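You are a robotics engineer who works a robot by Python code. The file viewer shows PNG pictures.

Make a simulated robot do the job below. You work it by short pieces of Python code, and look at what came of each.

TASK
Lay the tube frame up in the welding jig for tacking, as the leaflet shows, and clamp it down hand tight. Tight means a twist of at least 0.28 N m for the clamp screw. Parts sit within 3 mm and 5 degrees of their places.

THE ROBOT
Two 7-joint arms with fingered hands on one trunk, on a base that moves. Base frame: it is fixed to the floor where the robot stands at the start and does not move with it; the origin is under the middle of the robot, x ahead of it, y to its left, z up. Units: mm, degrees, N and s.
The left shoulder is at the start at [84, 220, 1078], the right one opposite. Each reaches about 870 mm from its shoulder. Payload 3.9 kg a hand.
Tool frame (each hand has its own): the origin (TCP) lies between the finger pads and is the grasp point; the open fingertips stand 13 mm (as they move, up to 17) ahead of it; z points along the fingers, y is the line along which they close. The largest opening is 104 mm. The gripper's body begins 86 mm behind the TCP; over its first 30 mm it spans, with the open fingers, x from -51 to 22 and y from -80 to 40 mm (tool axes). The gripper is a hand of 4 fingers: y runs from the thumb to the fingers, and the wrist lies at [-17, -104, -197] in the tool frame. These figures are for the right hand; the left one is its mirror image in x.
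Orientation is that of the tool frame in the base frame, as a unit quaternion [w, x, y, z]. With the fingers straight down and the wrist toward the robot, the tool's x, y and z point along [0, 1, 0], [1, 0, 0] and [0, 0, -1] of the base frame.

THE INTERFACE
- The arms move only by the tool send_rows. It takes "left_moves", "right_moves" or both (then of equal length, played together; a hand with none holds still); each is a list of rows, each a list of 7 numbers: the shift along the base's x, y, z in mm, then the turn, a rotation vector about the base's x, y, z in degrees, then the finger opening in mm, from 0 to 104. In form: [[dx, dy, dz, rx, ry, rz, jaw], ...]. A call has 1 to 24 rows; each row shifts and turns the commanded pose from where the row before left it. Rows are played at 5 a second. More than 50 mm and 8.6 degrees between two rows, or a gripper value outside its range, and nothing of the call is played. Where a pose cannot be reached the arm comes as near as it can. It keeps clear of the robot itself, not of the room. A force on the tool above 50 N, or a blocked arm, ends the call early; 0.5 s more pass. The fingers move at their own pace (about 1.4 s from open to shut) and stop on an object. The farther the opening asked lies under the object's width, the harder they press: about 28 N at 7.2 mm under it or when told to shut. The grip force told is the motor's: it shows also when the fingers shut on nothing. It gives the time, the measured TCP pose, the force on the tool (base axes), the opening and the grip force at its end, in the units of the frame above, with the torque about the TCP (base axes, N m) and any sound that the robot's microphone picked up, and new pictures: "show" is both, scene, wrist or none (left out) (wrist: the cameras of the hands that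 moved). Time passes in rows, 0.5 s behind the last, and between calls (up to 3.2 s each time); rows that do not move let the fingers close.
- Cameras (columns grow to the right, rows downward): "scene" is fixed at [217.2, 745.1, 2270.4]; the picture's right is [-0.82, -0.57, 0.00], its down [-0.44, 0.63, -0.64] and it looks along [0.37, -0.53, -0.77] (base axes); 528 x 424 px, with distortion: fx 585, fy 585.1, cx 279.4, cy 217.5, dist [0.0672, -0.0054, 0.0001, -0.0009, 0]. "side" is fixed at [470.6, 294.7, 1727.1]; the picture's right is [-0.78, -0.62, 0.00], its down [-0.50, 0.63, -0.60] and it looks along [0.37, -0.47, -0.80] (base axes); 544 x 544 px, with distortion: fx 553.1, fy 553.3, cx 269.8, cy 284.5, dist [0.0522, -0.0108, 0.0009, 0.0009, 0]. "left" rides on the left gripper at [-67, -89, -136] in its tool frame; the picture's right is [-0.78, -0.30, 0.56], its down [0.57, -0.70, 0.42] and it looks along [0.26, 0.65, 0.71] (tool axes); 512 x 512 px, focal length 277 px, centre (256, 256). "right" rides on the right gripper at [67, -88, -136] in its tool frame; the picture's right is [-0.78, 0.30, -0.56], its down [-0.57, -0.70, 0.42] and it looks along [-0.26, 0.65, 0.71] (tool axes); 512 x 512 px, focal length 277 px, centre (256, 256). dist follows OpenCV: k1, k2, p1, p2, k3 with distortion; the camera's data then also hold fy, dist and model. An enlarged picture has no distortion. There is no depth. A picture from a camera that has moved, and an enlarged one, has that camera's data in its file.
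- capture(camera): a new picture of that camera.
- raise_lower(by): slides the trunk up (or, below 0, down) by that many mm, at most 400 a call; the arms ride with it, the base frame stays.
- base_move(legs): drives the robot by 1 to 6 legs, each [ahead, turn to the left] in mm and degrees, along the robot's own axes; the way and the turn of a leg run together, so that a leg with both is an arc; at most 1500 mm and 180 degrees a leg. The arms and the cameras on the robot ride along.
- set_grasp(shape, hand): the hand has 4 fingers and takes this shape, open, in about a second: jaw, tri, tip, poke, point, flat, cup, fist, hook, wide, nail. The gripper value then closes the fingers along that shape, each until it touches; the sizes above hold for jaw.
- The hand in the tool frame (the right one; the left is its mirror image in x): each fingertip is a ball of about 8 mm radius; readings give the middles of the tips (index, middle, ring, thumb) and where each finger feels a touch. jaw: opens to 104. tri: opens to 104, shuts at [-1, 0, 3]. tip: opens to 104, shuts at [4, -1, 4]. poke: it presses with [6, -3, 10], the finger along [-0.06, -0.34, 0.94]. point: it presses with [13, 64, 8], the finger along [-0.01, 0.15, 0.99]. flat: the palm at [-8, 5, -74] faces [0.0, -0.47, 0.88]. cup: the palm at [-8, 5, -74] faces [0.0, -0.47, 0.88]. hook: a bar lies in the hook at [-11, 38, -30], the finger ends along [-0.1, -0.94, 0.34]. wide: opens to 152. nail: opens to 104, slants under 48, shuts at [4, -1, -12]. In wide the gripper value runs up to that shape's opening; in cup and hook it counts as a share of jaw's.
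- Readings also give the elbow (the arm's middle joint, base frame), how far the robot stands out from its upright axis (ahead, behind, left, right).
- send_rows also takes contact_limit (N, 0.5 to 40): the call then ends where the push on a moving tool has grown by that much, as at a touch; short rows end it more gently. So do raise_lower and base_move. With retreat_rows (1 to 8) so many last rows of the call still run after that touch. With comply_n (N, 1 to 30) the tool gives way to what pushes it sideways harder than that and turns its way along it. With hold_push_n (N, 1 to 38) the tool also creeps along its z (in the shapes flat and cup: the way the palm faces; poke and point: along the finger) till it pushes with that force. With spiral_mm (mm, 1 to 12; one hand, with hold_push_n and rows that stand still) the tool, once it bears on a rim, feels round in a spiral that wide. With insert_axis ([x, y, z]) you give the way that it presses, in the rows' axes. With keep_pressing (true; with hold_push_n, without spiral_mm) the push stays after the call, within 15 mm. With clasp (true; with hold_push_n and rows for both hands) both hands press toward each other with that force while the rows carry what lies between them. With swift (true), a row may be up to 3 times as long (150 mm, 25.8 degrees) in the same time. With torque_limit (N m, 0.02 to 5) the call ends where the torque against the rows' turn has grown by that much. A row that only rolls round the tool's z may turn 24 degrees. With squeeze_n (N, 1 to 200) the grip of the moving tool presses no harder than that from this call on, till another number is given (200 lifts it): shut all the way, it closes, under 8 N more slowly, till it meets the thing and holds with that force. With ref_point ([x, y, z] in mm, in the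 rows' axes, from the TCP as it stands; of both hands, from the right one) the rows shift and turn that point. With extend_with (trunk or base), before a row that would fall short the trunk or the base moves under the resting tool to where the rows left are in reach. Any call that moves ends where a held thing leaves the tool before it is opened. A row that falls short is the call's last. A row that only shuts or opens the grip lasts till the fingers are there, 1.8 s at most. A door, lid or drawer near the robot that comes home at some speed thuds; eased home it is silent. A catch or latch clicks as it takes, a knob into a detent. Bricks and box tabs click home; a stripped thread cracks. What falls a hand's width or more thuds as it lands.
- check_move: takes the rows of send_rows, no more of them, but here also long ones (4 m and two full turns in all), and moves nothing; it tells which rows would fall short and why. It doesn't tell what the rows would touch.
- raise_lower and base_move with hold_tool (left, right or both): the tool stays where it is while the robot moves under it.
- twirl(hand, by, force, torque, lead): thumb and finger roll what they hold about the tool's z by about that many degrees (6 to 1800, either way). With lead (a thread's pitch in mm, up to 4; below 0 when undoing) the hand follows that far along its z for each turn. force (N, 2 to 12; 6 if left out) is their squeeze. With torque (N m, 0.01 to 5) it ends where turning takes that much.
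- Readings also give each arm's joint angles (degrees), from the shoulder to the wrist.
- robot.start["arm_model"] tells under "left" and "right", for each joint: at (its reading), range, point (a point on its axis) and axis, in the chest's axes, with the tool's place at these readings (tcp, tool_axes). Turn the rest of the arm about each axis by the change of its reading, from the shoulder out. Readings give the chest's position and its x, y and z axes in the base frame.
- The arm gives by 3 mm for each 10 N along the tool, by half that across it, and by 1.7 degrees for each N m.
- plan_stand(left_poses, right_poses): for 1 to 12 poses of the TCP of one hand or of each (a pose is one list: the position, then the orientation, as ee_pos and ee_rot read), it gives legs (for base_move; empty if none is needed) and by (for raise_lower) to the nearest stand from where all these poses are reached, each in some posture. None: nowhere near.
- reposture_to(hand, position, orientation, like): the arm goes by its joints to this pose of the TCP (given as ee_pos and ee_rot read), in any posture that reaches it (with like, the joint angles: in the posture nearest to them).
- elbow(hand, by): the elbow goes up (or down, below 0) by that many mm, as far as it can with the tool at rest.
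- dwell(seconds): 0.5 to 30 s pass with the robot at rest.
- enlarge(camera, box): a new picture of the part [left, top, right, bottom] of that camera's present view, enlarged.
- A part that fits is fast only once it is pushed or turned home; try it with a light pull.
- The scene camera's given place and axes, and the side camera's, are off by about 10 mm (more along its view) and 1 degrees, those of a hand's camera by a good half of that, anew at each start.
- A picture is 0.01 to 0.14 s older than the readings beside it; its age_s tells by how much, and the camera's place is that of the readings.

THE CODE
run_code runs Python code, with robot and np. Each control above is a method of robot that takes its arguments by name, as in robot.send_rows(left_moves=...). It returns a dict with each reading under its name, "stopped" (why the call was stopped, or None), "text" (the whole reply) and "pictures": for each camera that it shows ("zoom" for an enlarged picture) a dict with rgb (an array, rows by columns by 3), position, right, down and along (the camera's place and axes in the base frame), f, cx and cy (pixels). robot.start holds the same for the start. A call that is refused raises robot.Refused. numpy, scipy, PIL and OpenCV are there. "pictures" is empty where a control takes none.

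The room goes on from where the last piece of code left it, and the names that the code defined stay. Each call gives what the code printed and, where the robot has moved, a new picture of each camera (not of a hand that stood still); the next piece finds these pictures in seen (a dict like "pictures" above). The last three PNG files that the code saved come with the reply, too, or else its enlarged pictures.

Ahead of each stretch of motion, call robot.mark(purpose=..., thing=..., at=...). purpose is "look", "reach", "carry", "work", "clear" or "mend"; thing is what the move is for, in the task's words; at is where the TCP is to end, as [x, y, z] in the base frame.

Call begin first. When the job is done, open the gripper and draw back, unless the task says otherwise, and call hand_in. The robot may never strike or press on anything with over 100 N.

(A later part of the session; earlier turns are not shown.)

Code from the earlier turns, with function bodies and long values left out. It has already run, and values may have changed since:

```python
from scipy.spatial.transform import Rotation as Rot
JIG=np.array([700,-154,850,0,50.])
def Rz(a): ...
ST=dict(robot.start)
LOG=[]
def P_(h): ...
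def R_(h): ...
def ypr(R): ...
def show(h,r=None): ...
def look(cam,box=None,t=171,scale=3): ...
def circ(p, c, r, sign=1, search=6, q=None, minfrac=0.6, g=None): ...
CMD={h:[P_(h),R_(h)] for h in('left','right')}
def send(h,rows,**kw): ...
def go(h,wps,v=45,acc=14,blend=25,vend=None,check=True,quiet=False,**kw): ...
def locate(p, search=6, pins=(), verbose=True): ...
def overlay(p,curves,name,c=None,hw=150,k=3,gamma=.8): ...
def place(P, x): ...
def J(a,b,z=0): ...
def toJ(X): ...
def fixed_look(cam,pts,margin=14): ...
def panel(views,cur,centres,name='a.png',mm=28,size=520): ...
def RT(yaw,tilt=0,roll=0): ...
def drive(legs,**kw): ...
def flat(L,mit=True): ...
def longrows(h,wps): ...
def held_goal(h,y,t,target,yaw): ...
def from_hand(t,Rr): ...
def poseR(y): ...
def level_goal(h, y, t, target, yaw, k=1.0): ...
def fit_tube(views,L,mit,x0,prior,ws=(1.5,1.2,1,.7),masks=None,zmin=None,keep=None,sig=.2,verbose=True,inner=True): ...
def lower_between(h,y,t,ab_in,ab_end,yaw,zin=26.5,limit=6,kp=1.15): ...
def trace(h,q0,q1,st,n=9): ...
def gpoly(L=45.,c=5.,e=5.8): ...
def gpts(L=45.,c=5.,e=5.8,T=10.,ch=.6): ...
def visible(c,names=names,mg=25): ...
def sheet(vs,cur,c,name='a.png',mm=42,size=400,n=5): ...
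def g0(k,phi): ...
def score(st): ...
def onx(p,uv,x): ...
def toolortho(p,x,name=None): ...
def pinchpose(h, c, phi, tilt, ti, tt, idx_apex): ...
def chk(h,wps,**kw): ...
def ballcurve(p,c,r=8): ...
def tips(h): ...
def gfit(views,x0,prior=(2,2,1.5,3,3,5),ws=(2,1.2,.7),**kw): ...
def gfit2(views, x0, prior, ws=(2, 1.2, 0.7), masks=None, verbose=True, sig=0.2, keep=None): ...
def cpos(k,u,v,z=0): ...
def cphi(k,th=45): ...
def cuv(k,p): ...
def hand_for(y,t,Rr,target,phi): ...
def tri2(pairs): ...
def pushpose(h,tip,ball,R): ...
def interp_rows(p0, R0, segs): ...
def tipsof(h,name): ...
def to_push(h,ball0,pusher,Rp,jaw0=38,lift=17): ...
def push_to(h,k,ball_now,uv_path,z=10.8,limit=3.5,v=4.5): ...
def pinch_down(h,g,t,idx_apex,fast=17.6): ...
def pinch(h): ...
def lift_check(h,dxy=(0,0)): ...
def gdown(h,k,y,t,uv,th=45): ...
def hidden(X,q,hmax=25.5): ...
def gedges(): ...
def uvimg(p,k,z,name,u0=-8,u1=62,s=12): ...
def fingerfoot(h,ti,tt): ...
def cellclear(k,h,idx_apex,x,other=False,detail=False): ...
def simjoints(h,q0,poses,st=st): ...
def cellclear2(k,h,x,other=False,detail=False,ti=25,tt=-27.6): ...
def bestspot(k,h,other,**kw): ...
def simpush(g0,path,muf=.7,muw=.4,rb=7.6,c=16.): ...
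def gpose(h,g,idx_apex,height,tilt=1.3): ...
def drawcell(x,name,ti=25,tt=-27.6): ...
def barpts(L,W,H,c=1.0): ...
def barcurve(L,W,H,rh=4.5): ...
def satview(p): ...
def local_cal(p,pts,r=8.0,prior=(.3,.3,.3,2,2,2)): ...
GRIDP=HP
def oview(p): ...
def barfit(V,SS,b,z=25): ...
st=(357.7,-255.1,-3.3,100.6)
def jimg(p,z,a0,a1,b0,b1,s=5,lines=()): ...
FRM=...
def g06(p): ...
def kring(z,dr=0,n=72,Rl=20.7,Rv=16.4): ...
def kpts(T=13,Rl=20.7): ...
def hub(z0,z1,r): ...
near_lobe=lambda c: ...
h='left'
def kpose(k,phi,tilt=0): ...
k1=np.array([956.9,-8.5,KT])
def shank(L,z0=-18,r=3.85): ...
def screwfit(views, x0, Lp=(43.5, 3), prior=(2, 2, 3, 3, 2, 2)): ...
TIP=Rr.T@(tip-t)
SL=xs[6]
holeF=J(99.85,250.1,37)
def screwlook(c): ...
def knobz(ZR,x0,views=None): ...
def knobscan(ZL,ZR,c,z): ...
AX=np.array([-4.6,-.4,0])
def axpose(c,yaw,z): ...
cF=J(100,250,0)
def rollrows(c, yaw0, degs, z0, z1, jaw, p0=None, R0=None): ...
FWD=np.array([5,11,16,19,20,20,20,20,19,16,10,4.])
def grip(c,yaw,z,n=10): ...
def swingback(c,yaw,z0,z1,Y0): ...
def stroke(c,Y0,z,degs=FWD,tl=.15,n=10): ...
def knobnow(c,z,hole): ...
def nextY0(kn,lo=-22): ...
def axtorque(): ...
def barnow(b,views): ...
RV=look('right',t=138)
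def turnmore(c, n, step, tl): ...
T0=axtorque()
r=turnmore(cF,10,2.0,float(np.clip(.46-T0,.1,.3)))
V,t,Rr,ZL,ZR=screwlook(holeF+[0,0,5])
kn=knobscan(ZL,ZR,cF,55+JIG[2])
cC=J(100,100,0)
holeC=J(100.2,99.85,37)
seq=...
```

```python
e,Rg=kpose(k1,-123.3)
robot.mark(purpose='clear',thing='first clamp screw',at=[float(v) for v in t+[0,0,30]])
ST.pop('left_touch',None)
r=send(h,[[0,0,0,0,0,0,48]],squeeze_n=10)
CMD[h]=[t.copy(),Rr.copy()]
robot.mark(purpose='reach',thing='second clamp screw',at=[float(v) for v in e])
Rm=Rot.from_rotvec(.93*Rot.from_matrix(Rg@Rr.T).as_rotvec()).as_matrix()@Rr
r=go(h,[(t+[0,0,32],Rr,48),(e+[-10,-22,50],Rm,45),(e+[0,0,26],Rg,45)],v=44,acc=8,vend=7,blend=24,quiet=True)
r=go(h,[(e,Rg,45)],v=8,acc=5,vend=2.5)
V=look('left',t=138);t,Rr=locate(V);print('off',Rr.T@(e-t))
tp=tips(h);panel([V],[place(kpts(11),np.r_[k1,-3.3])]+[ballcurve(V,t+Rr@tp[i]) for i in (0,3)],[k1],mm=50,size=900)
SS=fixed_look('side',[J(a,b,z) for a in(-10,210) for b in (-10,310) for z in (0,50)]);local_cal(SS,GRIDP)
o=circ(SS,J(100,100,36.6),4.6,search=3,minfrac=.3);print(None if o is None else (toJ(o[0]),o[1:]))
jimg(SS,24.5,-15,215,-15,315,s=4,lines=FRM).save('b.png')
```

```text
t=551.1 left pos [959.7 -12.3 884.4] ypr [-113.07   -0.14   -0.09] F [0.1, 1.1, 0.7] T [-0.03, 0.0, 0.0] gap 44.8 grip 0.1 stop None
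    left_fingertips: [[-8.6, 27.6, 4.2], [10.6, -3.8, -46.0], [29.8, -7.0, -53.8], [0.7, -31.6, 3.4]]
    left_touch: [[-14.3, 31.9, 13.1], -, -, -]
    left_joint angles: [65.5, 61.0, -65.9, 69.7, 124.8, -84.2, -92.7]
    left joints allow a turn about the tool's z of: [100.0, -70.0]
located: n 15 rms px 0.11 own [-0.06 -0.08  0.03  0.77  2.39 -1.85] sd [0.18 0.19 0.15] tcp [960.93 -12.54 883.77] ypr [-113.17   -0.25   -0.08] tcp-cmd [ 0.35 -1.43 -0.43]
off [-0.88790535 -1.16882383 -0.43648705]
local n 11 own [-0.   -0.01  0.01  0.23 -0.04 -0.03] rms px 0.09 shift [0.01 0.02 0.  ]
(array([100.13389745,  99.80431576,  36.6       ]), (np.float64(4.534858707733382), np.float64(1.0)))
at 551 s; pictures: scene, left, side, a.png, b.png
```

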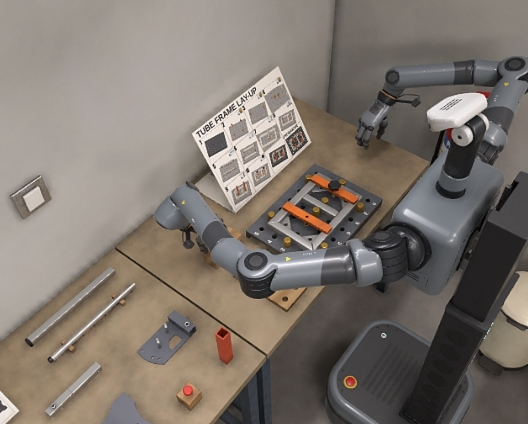

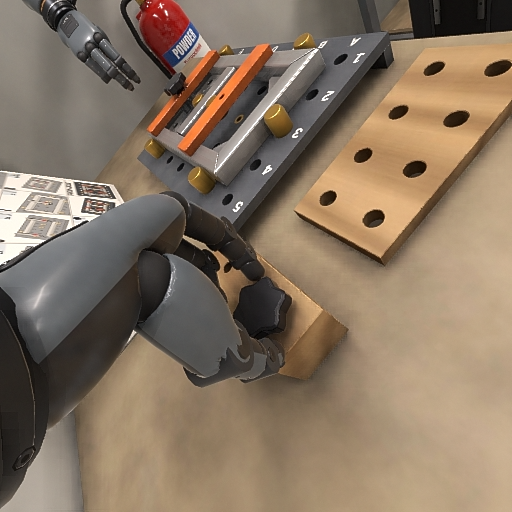

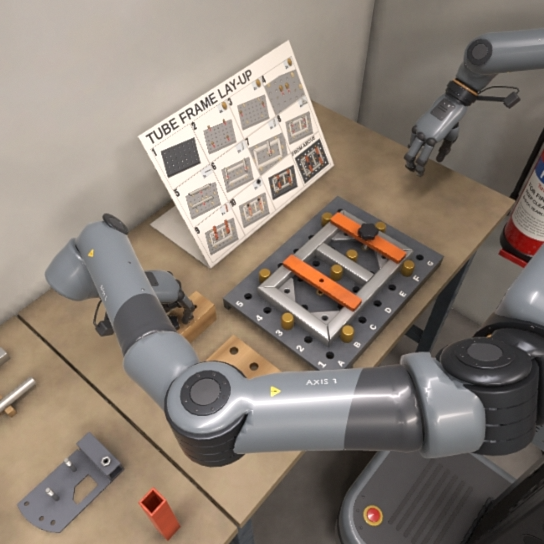

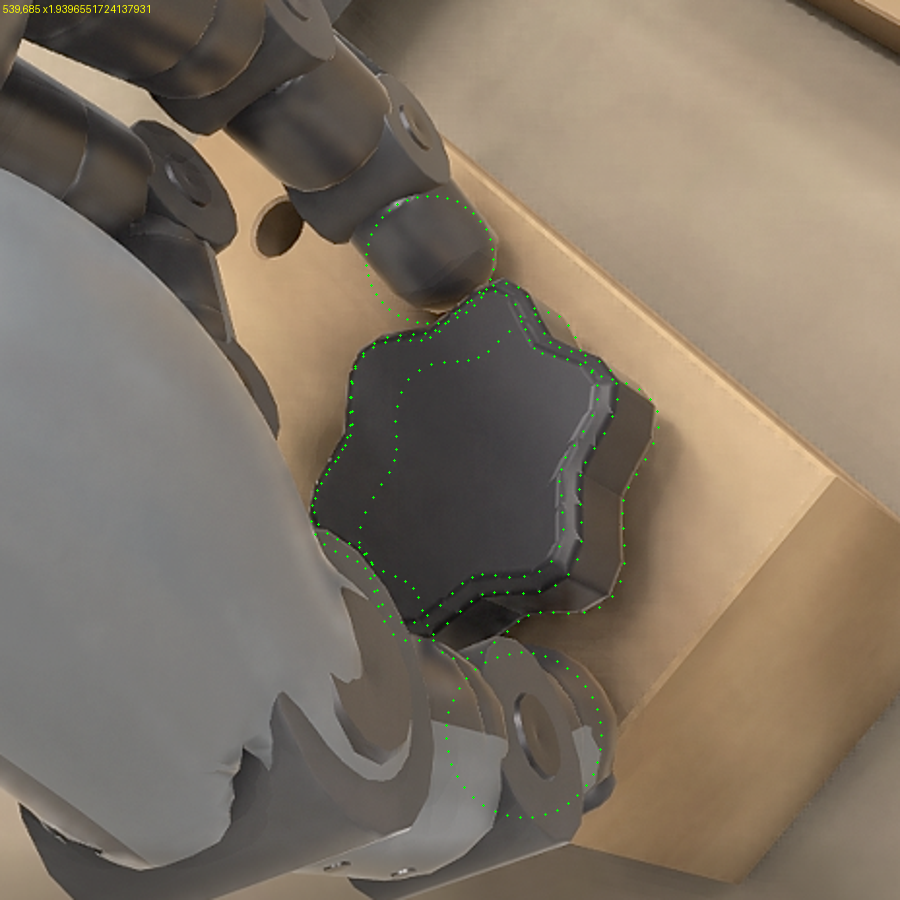

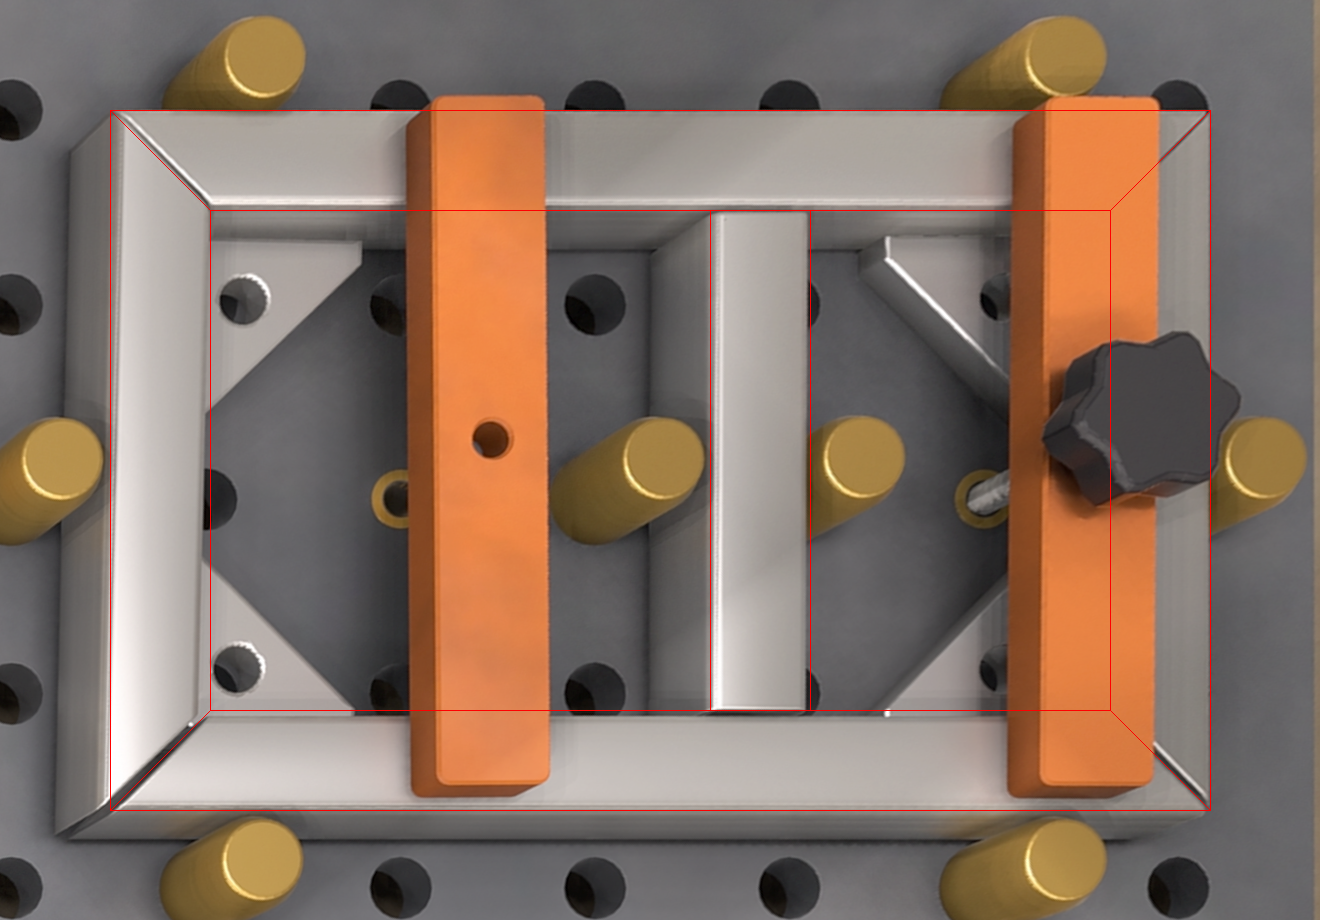

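```python
CMD[h]=[t.copy(),Rr.copy()]
d=e+[0,0,.6]-t;ST.pop('left_touch',None)
send(h,[[float(v) for v in d]+[0,0,0,41]],squeeze_n=10)
r=send(h,[[0,0,0,0,0,0,0]],squeeze_n=10);show(h,r)
t0=CMD[h][0].copy()
robot.mark(purpose='carry',thing='second clamp screw',at=[float(v) for v in J(100,100,57)])
ST.pop('left_touch',None)
r=go(h,[(t0+[0,0,14],)],v=5,acc=2.5,vend=5,contact_limit=5)
if not r['stopped']:
    RH=Rz(-4)@CMD[h][1];eH=holeC+[0,0,5]-RH@TIP
    r=go(h,[(t0+[0,0,74],),(eH+[22,32,10],RH),(eH,)],v=30,acc=6,vend=4,blend=18)
    RV=look('right',t=138);tr,Rrr=locate(RV)
    V,t,Rr,ZL,ZR=screwlook(holeC+[0,0,28])
    x0=from_hand(t,Rr);print(x0,toJ(t+Rr@TIP))
    xs,tip=screwfit([ZL,ZR],x0,(SL,1));print('tip J',toJ(tip))
    for p in (ZL,ZR):
        o=circ(p,holeC-[0,0,.4],4.6,search=2,minfrac=.3);print(None if o is None else toJ(o[0]))
    cur=[place(np.r_[kpts(11),shank(xs[6])],xs[:6]),holeC+hub(0,0,5)]
    overlay(ZR,cur,'a.png',c=x0[:3]-[0,0,35],hw=260,k=1.9,gamma=.6)
    overlay(ZL,cur,'b.png',c=x0[:3]-[0,0,25],hw=270,k=1.8,gamma=.6)
```

```text
t=552.6 left pos [959.   -9.9 884.6] ypr [-113.07   -0.14   -0.09] F [0.3, -0.3, 0.4] T [-0.01, 0.03, -0.01] gap 35.1 grip 10.1 stop None
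    left_mean force: [0.04, 0.09, 0.51]
    left_fingertips: [[-8.6, 24.2, 3.9], [11.0, -3.6, -51.3], [29.8, -6.3, -60.2], [1.6, -26.2, 2.6]]
    left_touch: [[-8.4, 19.2, 4.3], -, -, [1.4, -19.6, 2.8]]
    left_joint angles: [65.4, 61.4, -65.8, 70.1, 124.9, -84.3, -92.7]
    left joints allow a turn about the tool's z of: [100.0, -70.0]
t=553.7 left pos [958.7  -8.7 900.3] ypr [-113.07   -0.11    0.02] F [-0.2, 0.0, 0.2] T [-0.01, 0.01, 0.01] gap 35.7 grip 10.1 stop None
    left_fingertips: [[-8.6, 24.2, 3.9], [11.0, -2.6, -56.5], [30.6, -5.1, -64.5], [1.2, -25.9, 2.1]]
    left_touch: [[-8.3, 18.9, 4.4], -, -, [0.4, -20.1, 1.4]]
    left_joint angles: [66.2, 62.2, -65.0, 70.7, 125.2, -85.4, -91.9]
    left joints allow a turn about the tool's z of: [100.0, -230.0]
t=557.8 left pos [ 795.  -258.2  949.7] ypr [-117.18   -0.08    0.14] F [-0.6, -0.1, 1.0] T [0.03, 0.0, -0.02] gap 35.7 grip 9.7 stop None
    left_fingertips: [[-8.6, 24.2, 3.9], [11.0, -2.6, -56.5], [30.3, -3.6, -65.8], [1.2, -25.9, 2.1]]
    left_touch: [[-8.5, 19.6, 4.3], -, -, [1.1, -20.0, 1.6]]
    left_joint angles: [74.4, 61.2, -69.5, 118.4, 117.2, -60.8, -49.8]
    left joints allow a turn about the tool's z of: [150.0, -180.0]
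located: n 7 rms px 0.08 own [ 0.04  0.02 -0.03  0.95  2.72 -1.92] sd [0.35 0.26 0.4 ] tcp [ 779.12 -639.99  914.91] ypr [72.28 -0.07 -0.03] tcp-cmd [ 0.04  0.16 -0.25]
located: n 6 rms px 0.09 own [-0.06 -0.04 -0.   -1.11  3.31 -1.78] sd [0.33 0.33 0.14] tcp [ 796.46 -259.17  948.17] ypr [-117.24   -0.08    0.05] tcp-cmd [ 0.09 -0.94 -0.53]
[ 792.34113599 -256.73854847  951.29085231  -11.28673736   -0.40400385   -0.05688927] [100.52840481 100.68225205  41.46169997]
knob [ 794.23 -257.25  951.09  -12.53   -0.29    0.96   41.04] tip [ 794.74 -256.35  892.06] lean dx,dy [0.51 0.9 ]
tip J [102.48620651 100.03771426  42.66723749]
[100.13305108 100.37588573  36.6       ]
[100.56408027  99.0024755   36.6       ]
at 558 s; pictures: scene, left, side, a.png, b.png
```

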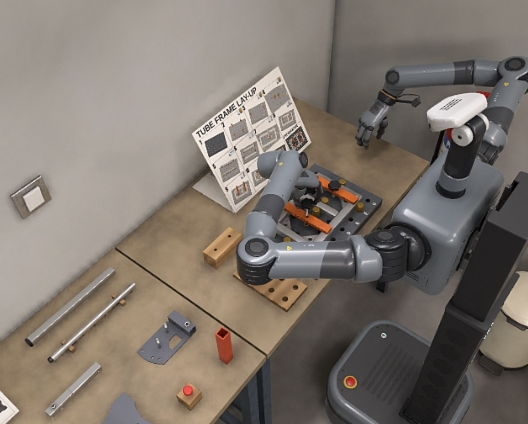

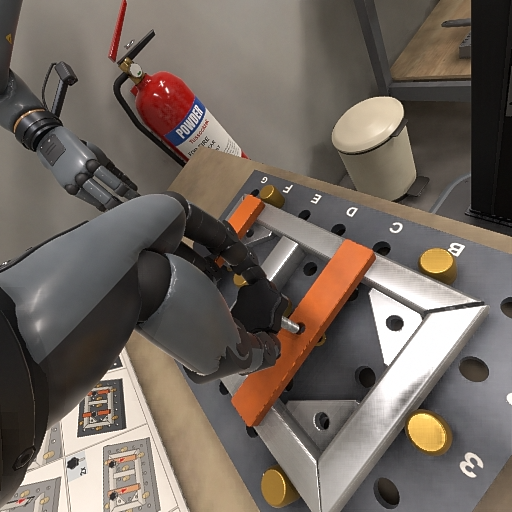

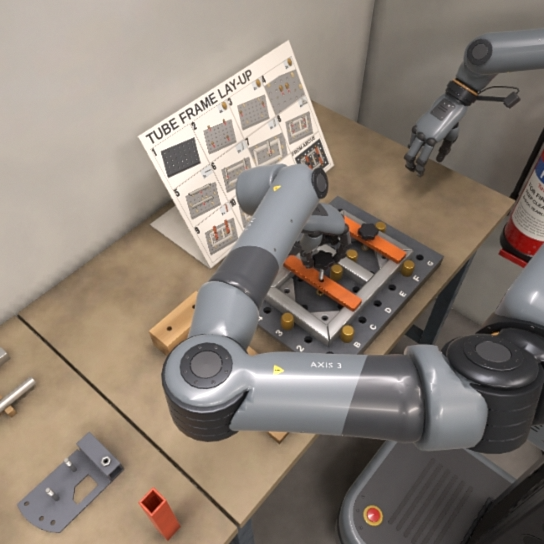

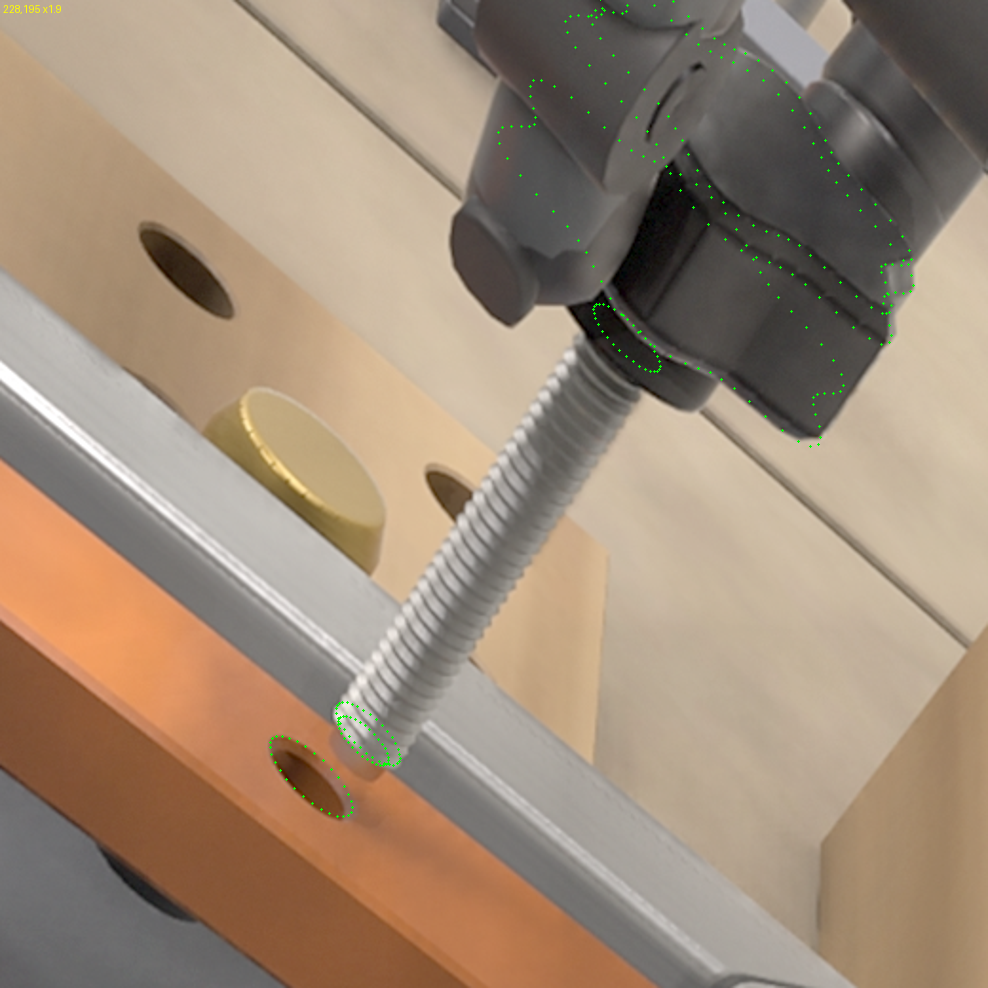

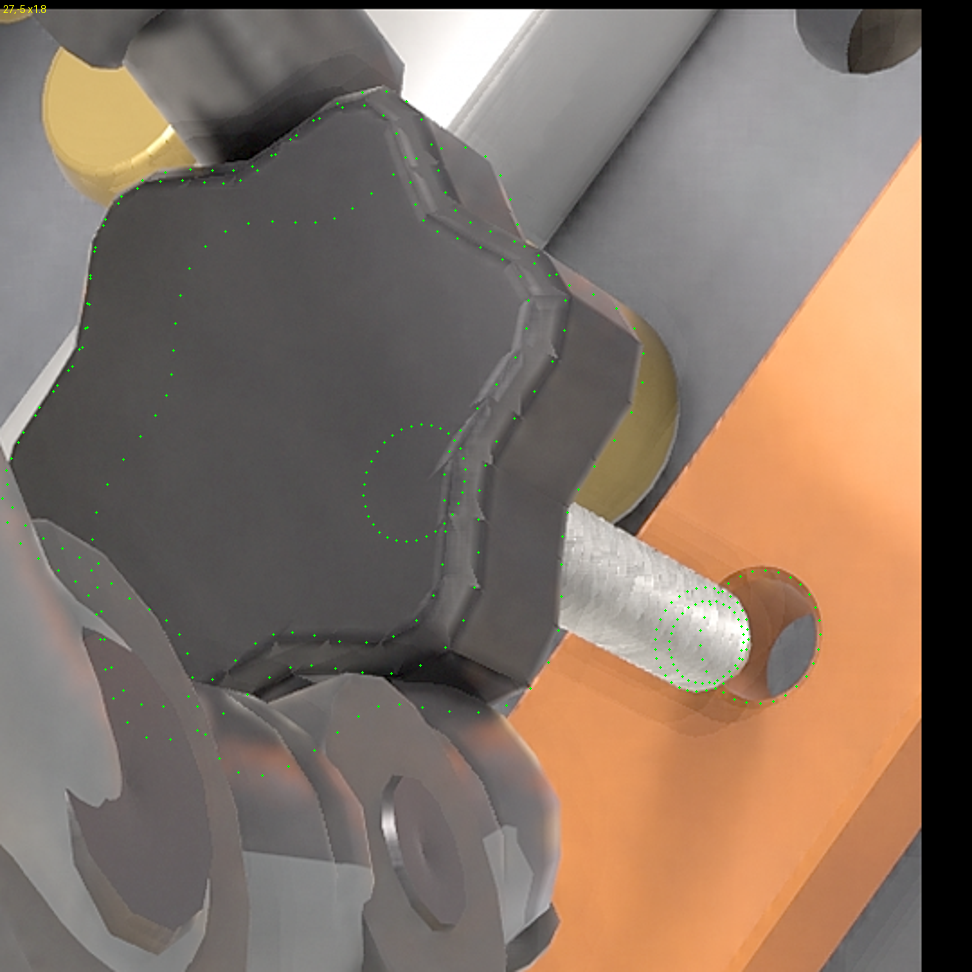

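```python
CMD[h]=[t.copy(),Rr.copy()]
tipw=place(np.array([[0,0,-18-SL]]),xs[:6])[0];TIP2=Rr.T@(tipw-t);print(TIP2)
tube_t=Rr.T@(xs[:3]-t);tube_R=Rr.T@poseR(xs[:6])
dR=Rot.from_rotvec(np.array([-.9,.5,0])/59*.5).as_matrix();Rg=dR@Rr
e=J(100.1,99.95,0)-Rg@TIP2;print(e-t)
ST.pop('left_touch',None)
r=go(h,[(e+[0,0,39.8],Rg),(e+[0,0,33],)],v=1.5,acc=1.2,vend=1.6,blend=.6,contact_limit=2.5)
if not r['stopped']:
    r=go(h,[(e+[0,0,2.5],)],v=5,acc=3,vend=2,contact_limit=2.5,quiet=True)
if not r['stopped']:
    r=send(h,[[0,0,-.8,0,0,0,0]]*7,contact_limit=3)
show(h,r)
V,t,Rr,ZL,ZR=screwlook(holeC+[0,0,5]);print('tip J',toJ(t+Rr@TIP2))
x0=from_hand(t,Rr);kn=knobz(ZR,x0,[ZL,ZR]);print('axis in tool',Rr.T@(kn[:3]-t))
cur=[place(kpts(11),kn),holeC+hub(0,0,5)]
overlay(ZR,cur,'a.png',c=holeC+[0,0,5],hw=200,k=2.4,gamma=.6)
overlay(ZL,cur+[cC+hub(0,0,4)],'b.png',c=x0[:3]-[0,0,25],hw=270,k=1.8,gamma=.6)
```

```text
[-2.86370569 -1.83528076 57.50249982]
[ -2.14515273   0.6412882  -41.25909773]
t=559.8 left pos [ 792.4 -256.6  944.8] ypr [-117.18   -0.53   -0.23] F [0.0, -0.2, 2.0] T [0.01, 0.02, 0.01] gap 35.3 grip 9.9 stop stopped in row 8 (left hand): the force on the tool changed by as much as was asked; the commanded pose now lies on the row's line, as far along as the tool got
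    left_fingertips: [[-8.6, 24.2, 3.9], [11.0, -2.6, -56.5], [30.3, -3.6, -65.8], [-1.5, -25.9, 2.8]]
    left_touch: [[-7.6, 19.0, 3.8], -, -, [0.0, -20.1, 2.8]]
    left_joint angles: [73.7, 61.3, -69.5, 118.6, 117.2, -60.5, -50.0]
    left joints allow a turn about the tool's z of: [150.0, -180.0]
    stopped in row 8 (left hand): the force on the tool changed by as much as was asked; the commanded pose now lies on the row's line, as far along as the tool got
t=559.8 left pos [ 792.4 -256.6  944.8] ypr [-117.18   -0.53   -0.23] F [0.0, -0.2, 2.0] T [0.01, 0.02, 0.01] gap 35.3 grip 9.9 stop stopped in row 8 (left hand): the force on the tool changed by as much as was asked; the commanded pose now lies on the row's line, as far along as the tool got
    left_fingertips: [[-8.6, 24.2, 3.9], [11.0, -2.6, -56.5], [30.3, -3.6, -65.8], [-1.5, -25.9, 2.8]]
    left_touch: [[-7.6, 19.0, 3.8], -, -, [0.0, -20.1, 2.8]]
    left_joint angles: [73.7, 61.3, -69.5, 118.6, 117.2, -60.5, -50.0]
    left joints allow a turn about the tool's z of: [150.0, -180.0]
    stopped in row 8 (left hand): the force on the tool changed by as much as was asked; the commanded pose now lies on the row's line, as far along as the tool got
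located: n 5 rms px 0.07 own [-0.05 -0.   -0.01  0.21  2.31 -1.03] sd [0.36 0.38 0.17] tcp [ 793.55 -258.25  944.12] ypr [-117.21   -0.62   -0.07] tcp-cmd [ 1.15 -1.65 -0.68]
tip J [99.21355868 99.70206691 37.21801687]
knob top J [98.72 99.99 97.58] yaw -10.9
axis in tool [-3.27303907 -0.71765493 -2.85524173]
at 560 s; pictures: scene, left, side, a.png, b.png
```

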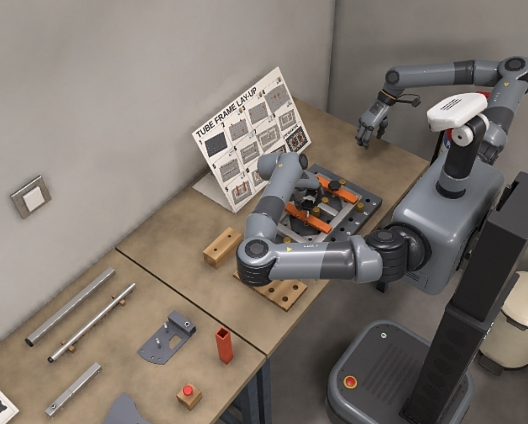

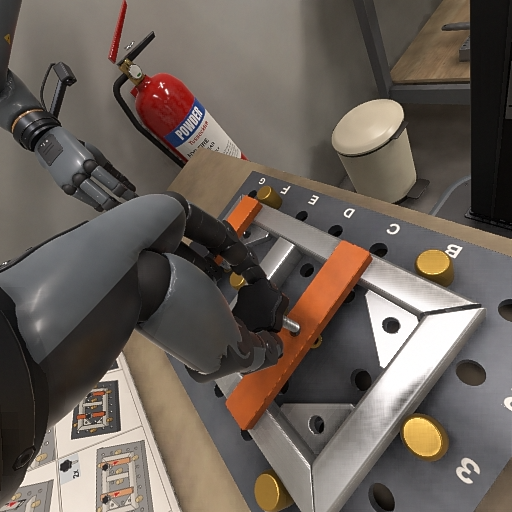

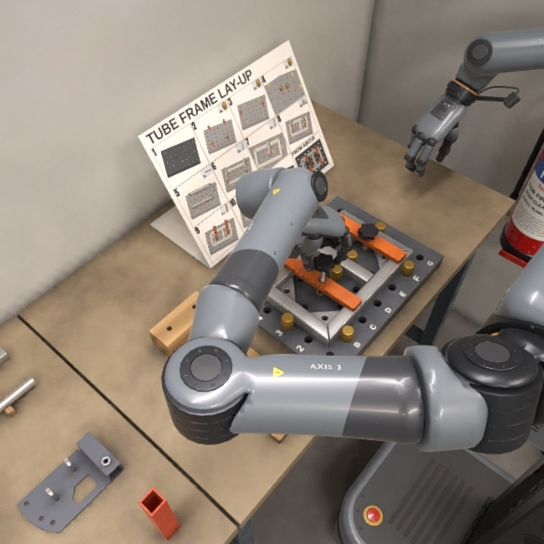

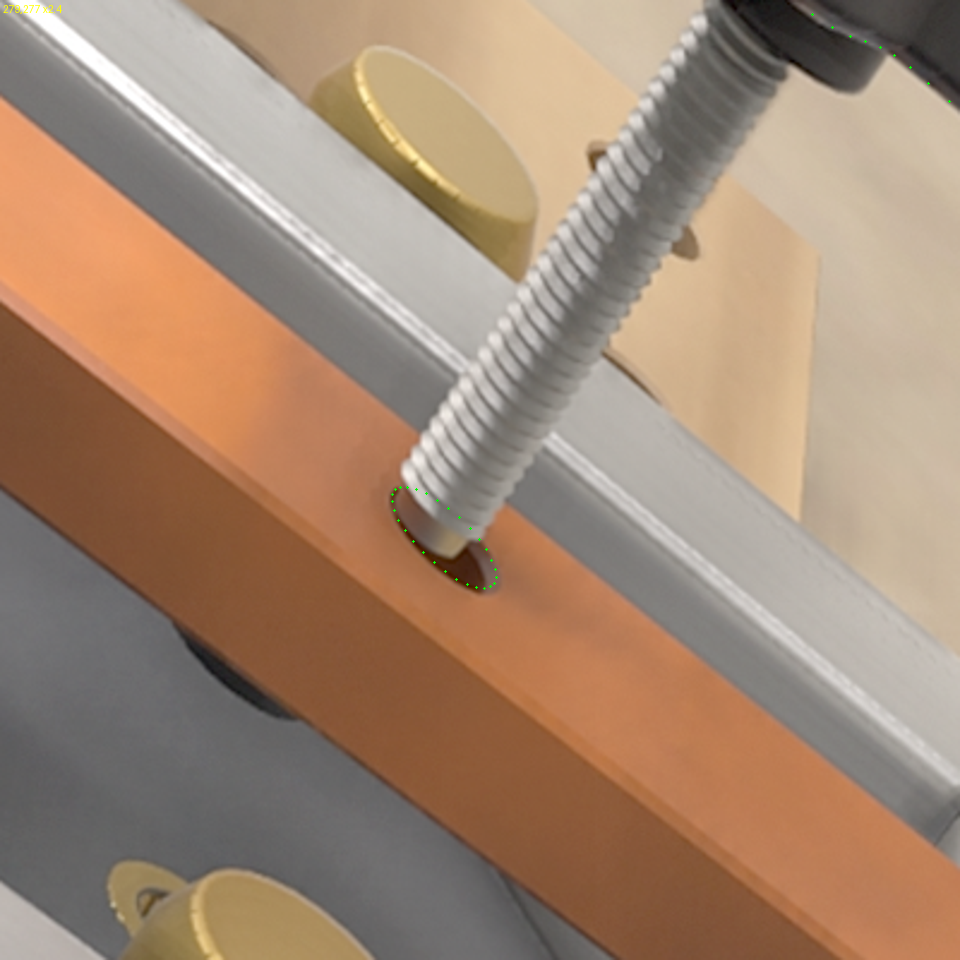

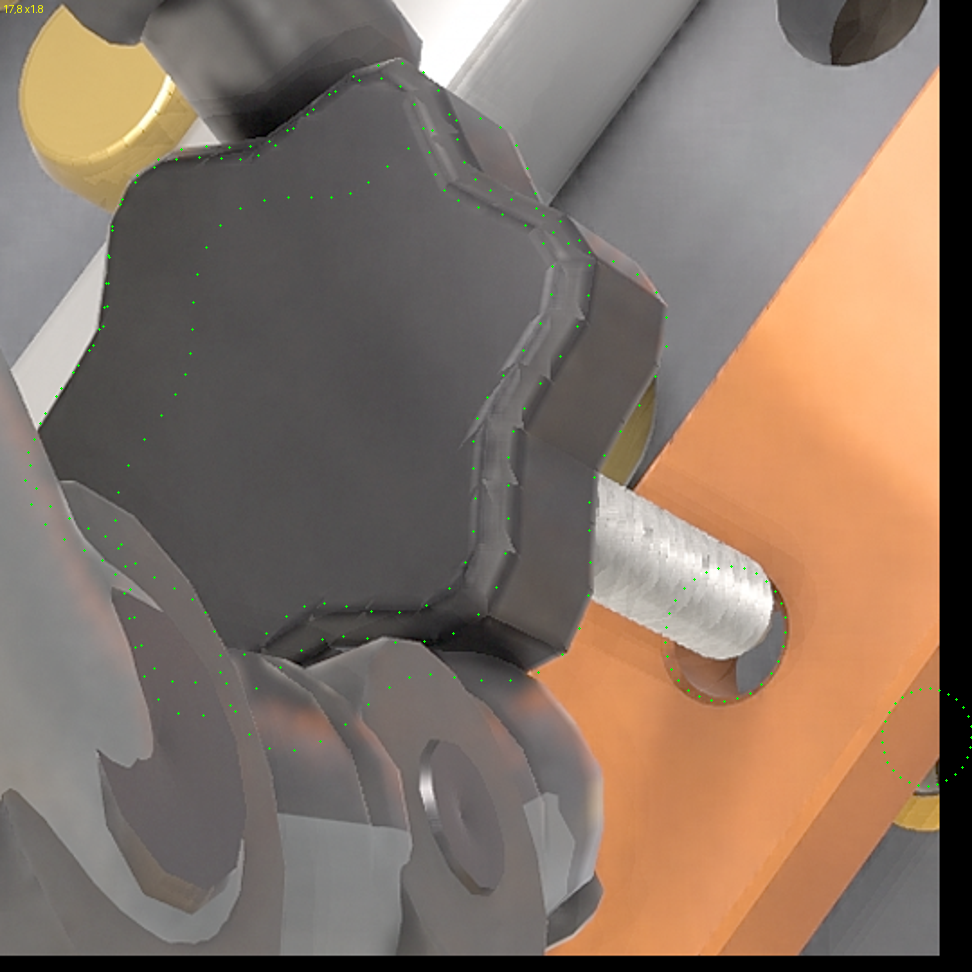

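```python
CMD[h]=[t.copy(),Rr.copy()]
d=J(1.45,-.55,0)-J(0,0,0);e=t+d;e[2]=JIG[2]+57.5
ST.pop('left_touch',None)
send(h,[[float(d[0]*.5),float(d[1]*.5),.7,0,0,0,0],[float(d[0]*.5),float(d[1]*.5),0,0,0,0,0]])
r=go(h,[(e+[0,0,32],)],v=1.4,acc=1.2,vend=1.6,contact_limit=2.5)
if not r['stopped']:
    r=go(h,[(e+[0,0,2.5],)],v=5,acc=3,vend=2,contact_limit=2.5,quiet=True)
if not r['stopped']:
    r=send(h,[[0,0,-.8,0,0,0,0]]*7,contact_limit=3)
show(h,r)
V,t,Rr,ZL,ZR=screwlook(holeC+[0,0,5]);print('tip J',toJ(t+Rr@TIP2))
x0=from_hand(t,Rr);kn=knobz(ZR,x0,[ZL,ZR]);print('axis in tool',Rr.T@(kn[:3]-t))
cur=[place(kpts(11),kn),holeC+hub(0,0,5)]
overlay(ZR,cur,'a.png',c=holeC+[0,0,5],hw=200,k=2.4,gamma=.6)
overlay(ZL,cur+[cC+hub(0,0,4)],'b.png',c=x0[:3]-[0,0,25],hw=270,k=1.8,gamma=.6)
```

```text
t=561.7 left pos [ 792.6 -256.3  941.6] ypr [-117.18   -0.53   -0.23] F [0.3, 0.0, -0.5] T [0.0, 0.01, 0.01] gap 35.1 grip 10.0 stop None
    left_fingertips: [[-8.6, 24.2, 3.9], [11.0, -2.6, -56.5], [30.3, -3.6, -65.8], [-0.9, -26.0, 3.8]]
    left_touch: [[-8.1, 19.4, 4.3], -, -, [0.3, -20.1, 3.1]]
    left_joint angles: [73.2, 61.2, -69.7, 118.4, 116.9, -60.4, -50.5]
    left joints allow a turn about the tool's z of: [150.0, -180.0]
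t=565.1 left pos [ 793.8 -256.6  908.5] ypr [-117.18   -0.53   -0.23] F [-0.9, -1.0, 0.5] T [0.03, 0.0, 0.01] gap 34.8 grip 9.7 stop stopped in row 5 (left hand): the force on the tool changed by as much as was asked; the commanded pose now lies on the row's line, as far along as the tool got
    left_fingertips: [[-8.6, 24.2, 3.9], [11.0, -2.6, -56.5], [30.3, -3.6, -65.8], [-1.3, -26.6, 3.2]]
    left_touch: [[-9.3, 18.9, 4.2], -, -, [-0.1, -19.0, 2.8]]
    left_joint angles: [70.4, 59.4, -71.8, 117.2, 113.3, -58.2, -51.7]
    left joints allow a turn about the tool's z of: [150.0, -180.0]
    stopped in row 5 (left hand): the force on the tool changed by as much as was asked; the commanded pose now lies on the row's line, as far along as the tool got
located: n 2 rms px 0.11 own [-0.08  0.01 -0.03  1.15  3.66 -1.18] sd [0.36 0.35 0.19] tcp [ 795.02 -258.07  906.62] ypr [-117.25   -0.59   -0.11] tcp-cmd [ 1.22 -1.47 -1.88]
tip J [100.65471931  99.39401082  -0.28498577]
knob top J [100.14 100.21  59.84] yaw -12.2
axis in tool [-3.11860546 -0.264216   -2.61044004]
at 565 s; pictures: scene, left, side, a.png, b.png
```

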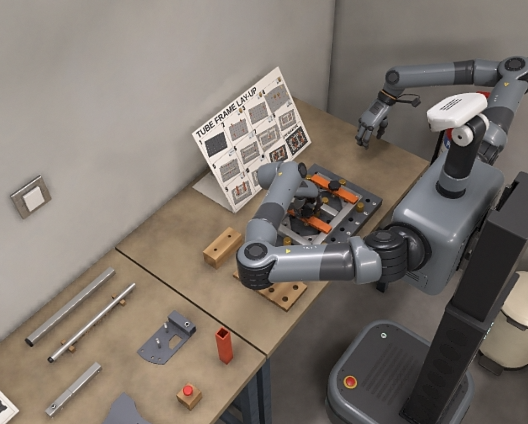

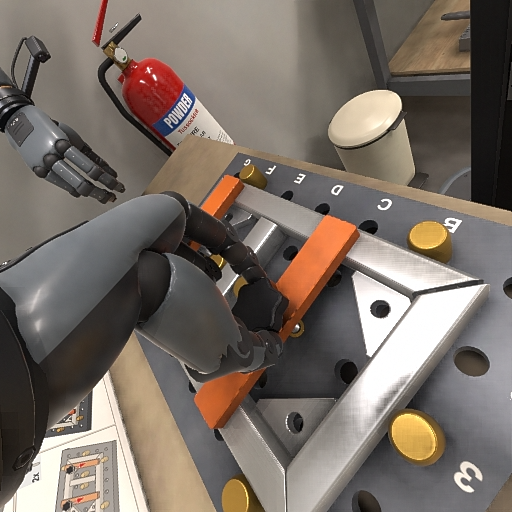

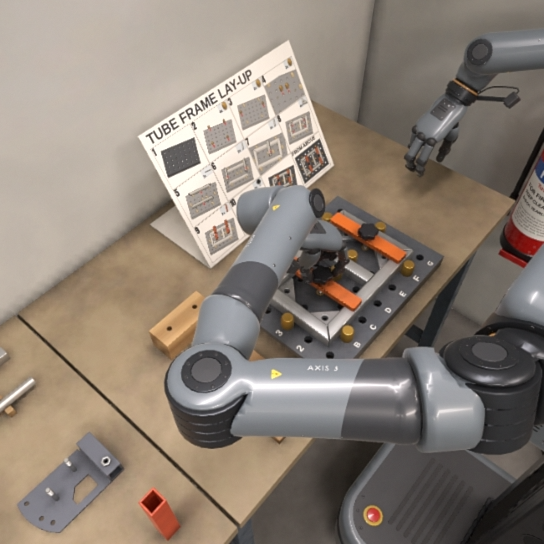

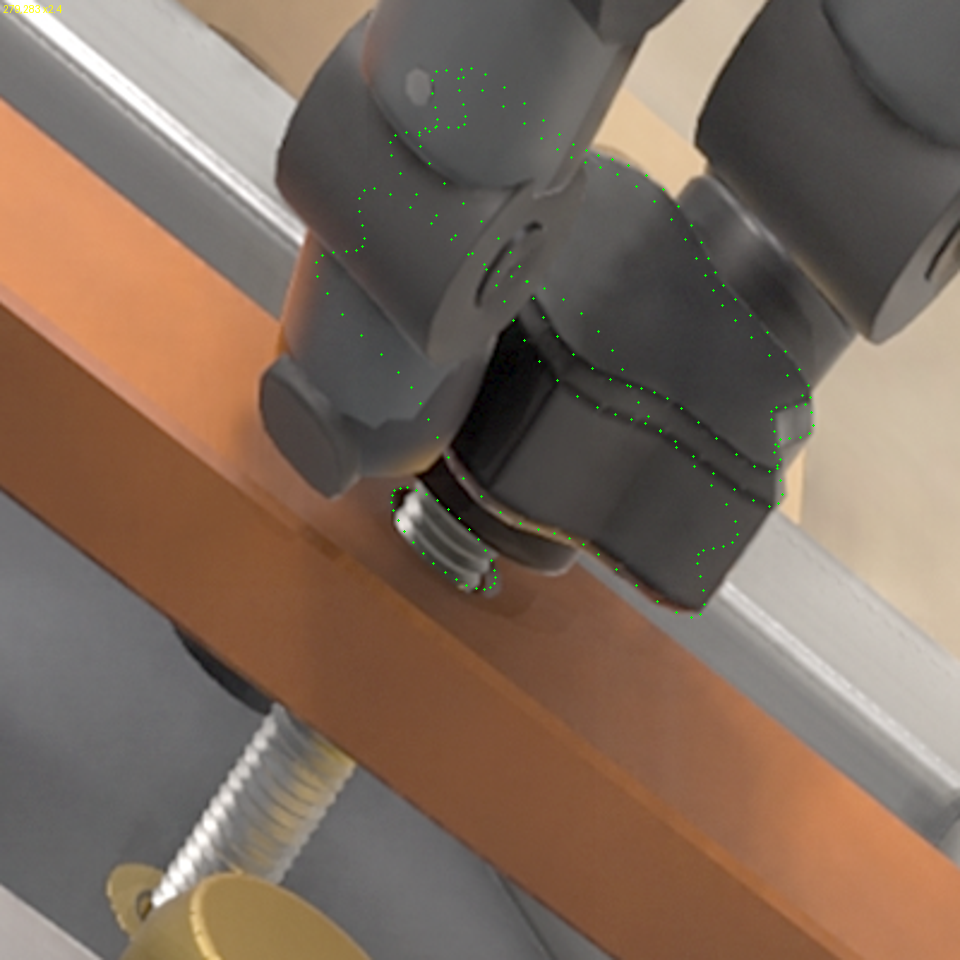

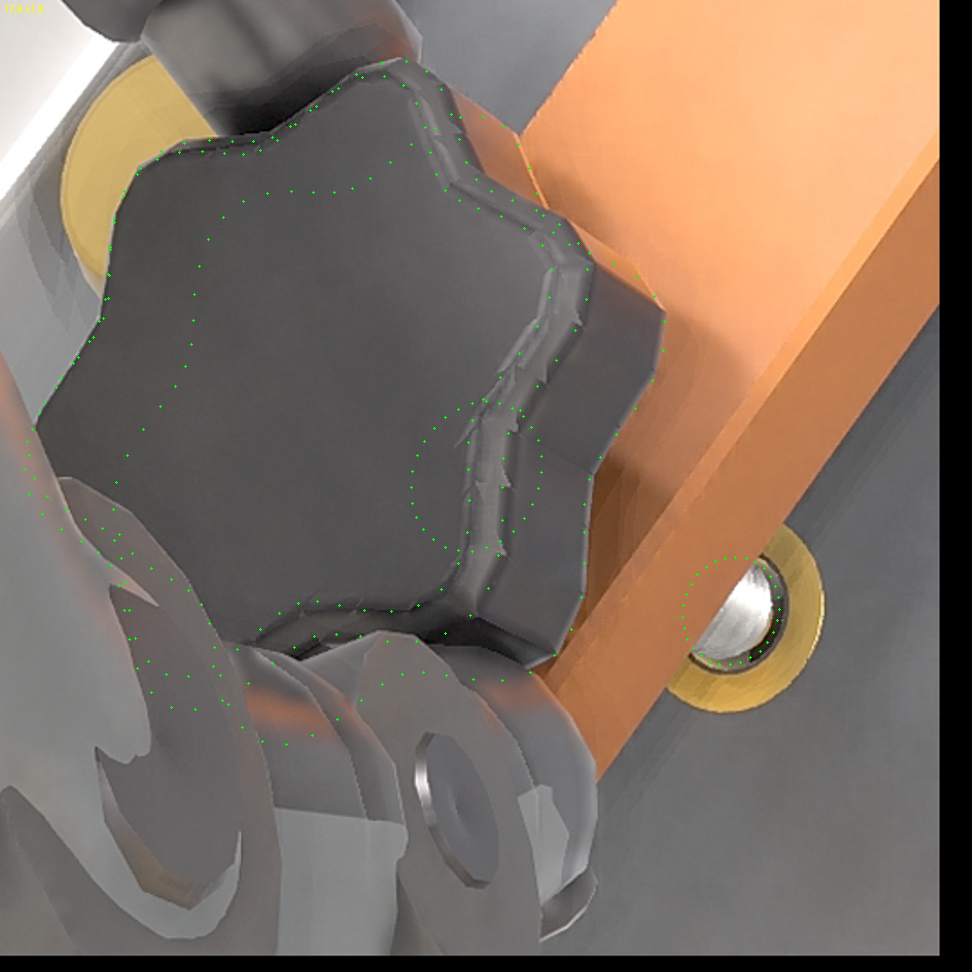

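```python
robot.mark(purpose='work',thing='second clamp screw',at=[float(v) for v in t-[0,0,5]])
CMD[h]=[t.copy(),Rr.copy()]
AX0=AX.copy();AX=Rr.T@(np.r_[cC[:2],t[2]]-t);AX[2]=0;print(AX)
yaw=ypr(Rr)[0];degs=np.array([4,8,11,12,12,12,12,8,4.]);degs*=(yaw+201)/degs.sum()
rows=rollrows(cC,yaw,-degs,t[2],t[2]-.8,0);AX=AX0
print(robot.check_move(left_moves=rows)['text'][:40])
ST.pop('left_touch',None);r=send(h,rows,torque_limit=.15);show(h,r);TOT=degs.sum()
yawnow=-201.;zc=kn[2]
def cycle(c,hole,yawnow,zc,Y0=-21.,degs=FWD,tl=.15,n=10):
    swingback(c,yawnow,CMD[h][0][2],zc-2.3,Y0)
    V,t,Rr,ZL,ZR=screwlook(hole+[0,0,5]);k=knobscan(ZL,ZR,c,zc)
    ax=Rr.T@(k[:3]-t);print(' axis in tool',ax.round(1),'knob-hand',round((k[3]-ypr(Rr)[0]-104.8+30)%60-30,1))
    CMD[h]=[t.copy(),Rr.copy()];z=k[2]-2.4
    pn,Rn=axpose(c,Y0,z)
    if np.linalg.norm(pn-t)>.9: grip(c,Y0,z,n)
    else: send(h,[[0,0,0,0,0,0,0]],squeeze_n=n)
    rows=rollrows(c,Y0,-degs,z,z-1.25*degs.sum()/360,0);c_=robot.check_move(left_moves=rows)
    if not c_['text'].startswith('every row'): print(c_['text']);raise RuntimeError
    r=send(h,rows,torque_limit=tl)
    print(' t',ST['time_s'],'yaw',ypr(R_(h))[0].round(1),'F',ST['left_ft_force'],'T',ST['left_wrist_torque'],'q',np.round(ST['left_joint angles']),r['stopped'])
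    return r,k,ZR
if not r['stopped']:
    r,kn,ZR=cycle(cC,holeC,yawnow,zc-.2);TOT+=180
    kn,V,t,Rr,ZL,ZR=knobnow(cC,kn[2]-.6,holeC)
    overlay(ZR,[place(kpts(11),kn),holeC+hub(0,0,5)],'a.png',c=holeC+[0,0,5],hw=200,k=2.4,gamma=.6)
```

```text
[-3.32809627 -0.42797767  0.        ]
every row is in reach
left fingertips at
t=567.3 left pos [ 790.3 -257.6  906.4] ypr [158.97   0.22  -0.12] F [-0.4, 0.5, 1.0] T [0.02, 0.04, 0.02] gap 35.6 grip 4.3 stop None
    left_fingertips: [[-8.6, 24.2, 3.9], [10.4, -2.2, -58.1], [30.3, -3.6, -65.8], [-1.3, -26.6, 3.2]]
    left_touch: [[-6.8, 19.0, 4.0], -, -, [0.3, -19.7, 2.3]]
    left_joint angles: [81.3, 34.1, -76.8, 95.8, 118.4, -103.2, -118.3]
    left joints allow a turn about the tool's z of: [70.0, -260.0]
located: n 8 rms px 0.18 own [-0.07  0.03  0.07  0.   -0.34 -1.18] sd [0.23 0.19 0.11] tcp [ 795.53 -250.37  908.58] ypr [-20.96  -0.15  -0.29] tcp-cmd [1.25 1.64 1.85]
knob top J [100.18  99.94  59.49] yaw -29.5 score 7.2
 axis in tool [-6.5 -0.8 -0.3] knob-hand 6.6
 t 575.2 yaw 159.1 F [-0.2, 1.2, -0.3] T [0.02, 0.04, 0.04] q [  81.   34.  -76.   96.  118. -103. -118.] None
located: n 10 rms px 0.14 own [-0.03 -0.01 -0.    2.01  4.25 -2.21] sd [0.21 0.18 0.13] tcp [ 789.38 -259.95  905.08] ypr [159.12   0.26   0.59] tcp-cmd [-0.85  0.37 -0.78]
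 knob top J [100.02 100.21  59.02] yaw -26.7 axis in tool [-4.3 -1.4 -3.4]
at 575 s; pictures: scene, left, side, a.png
```

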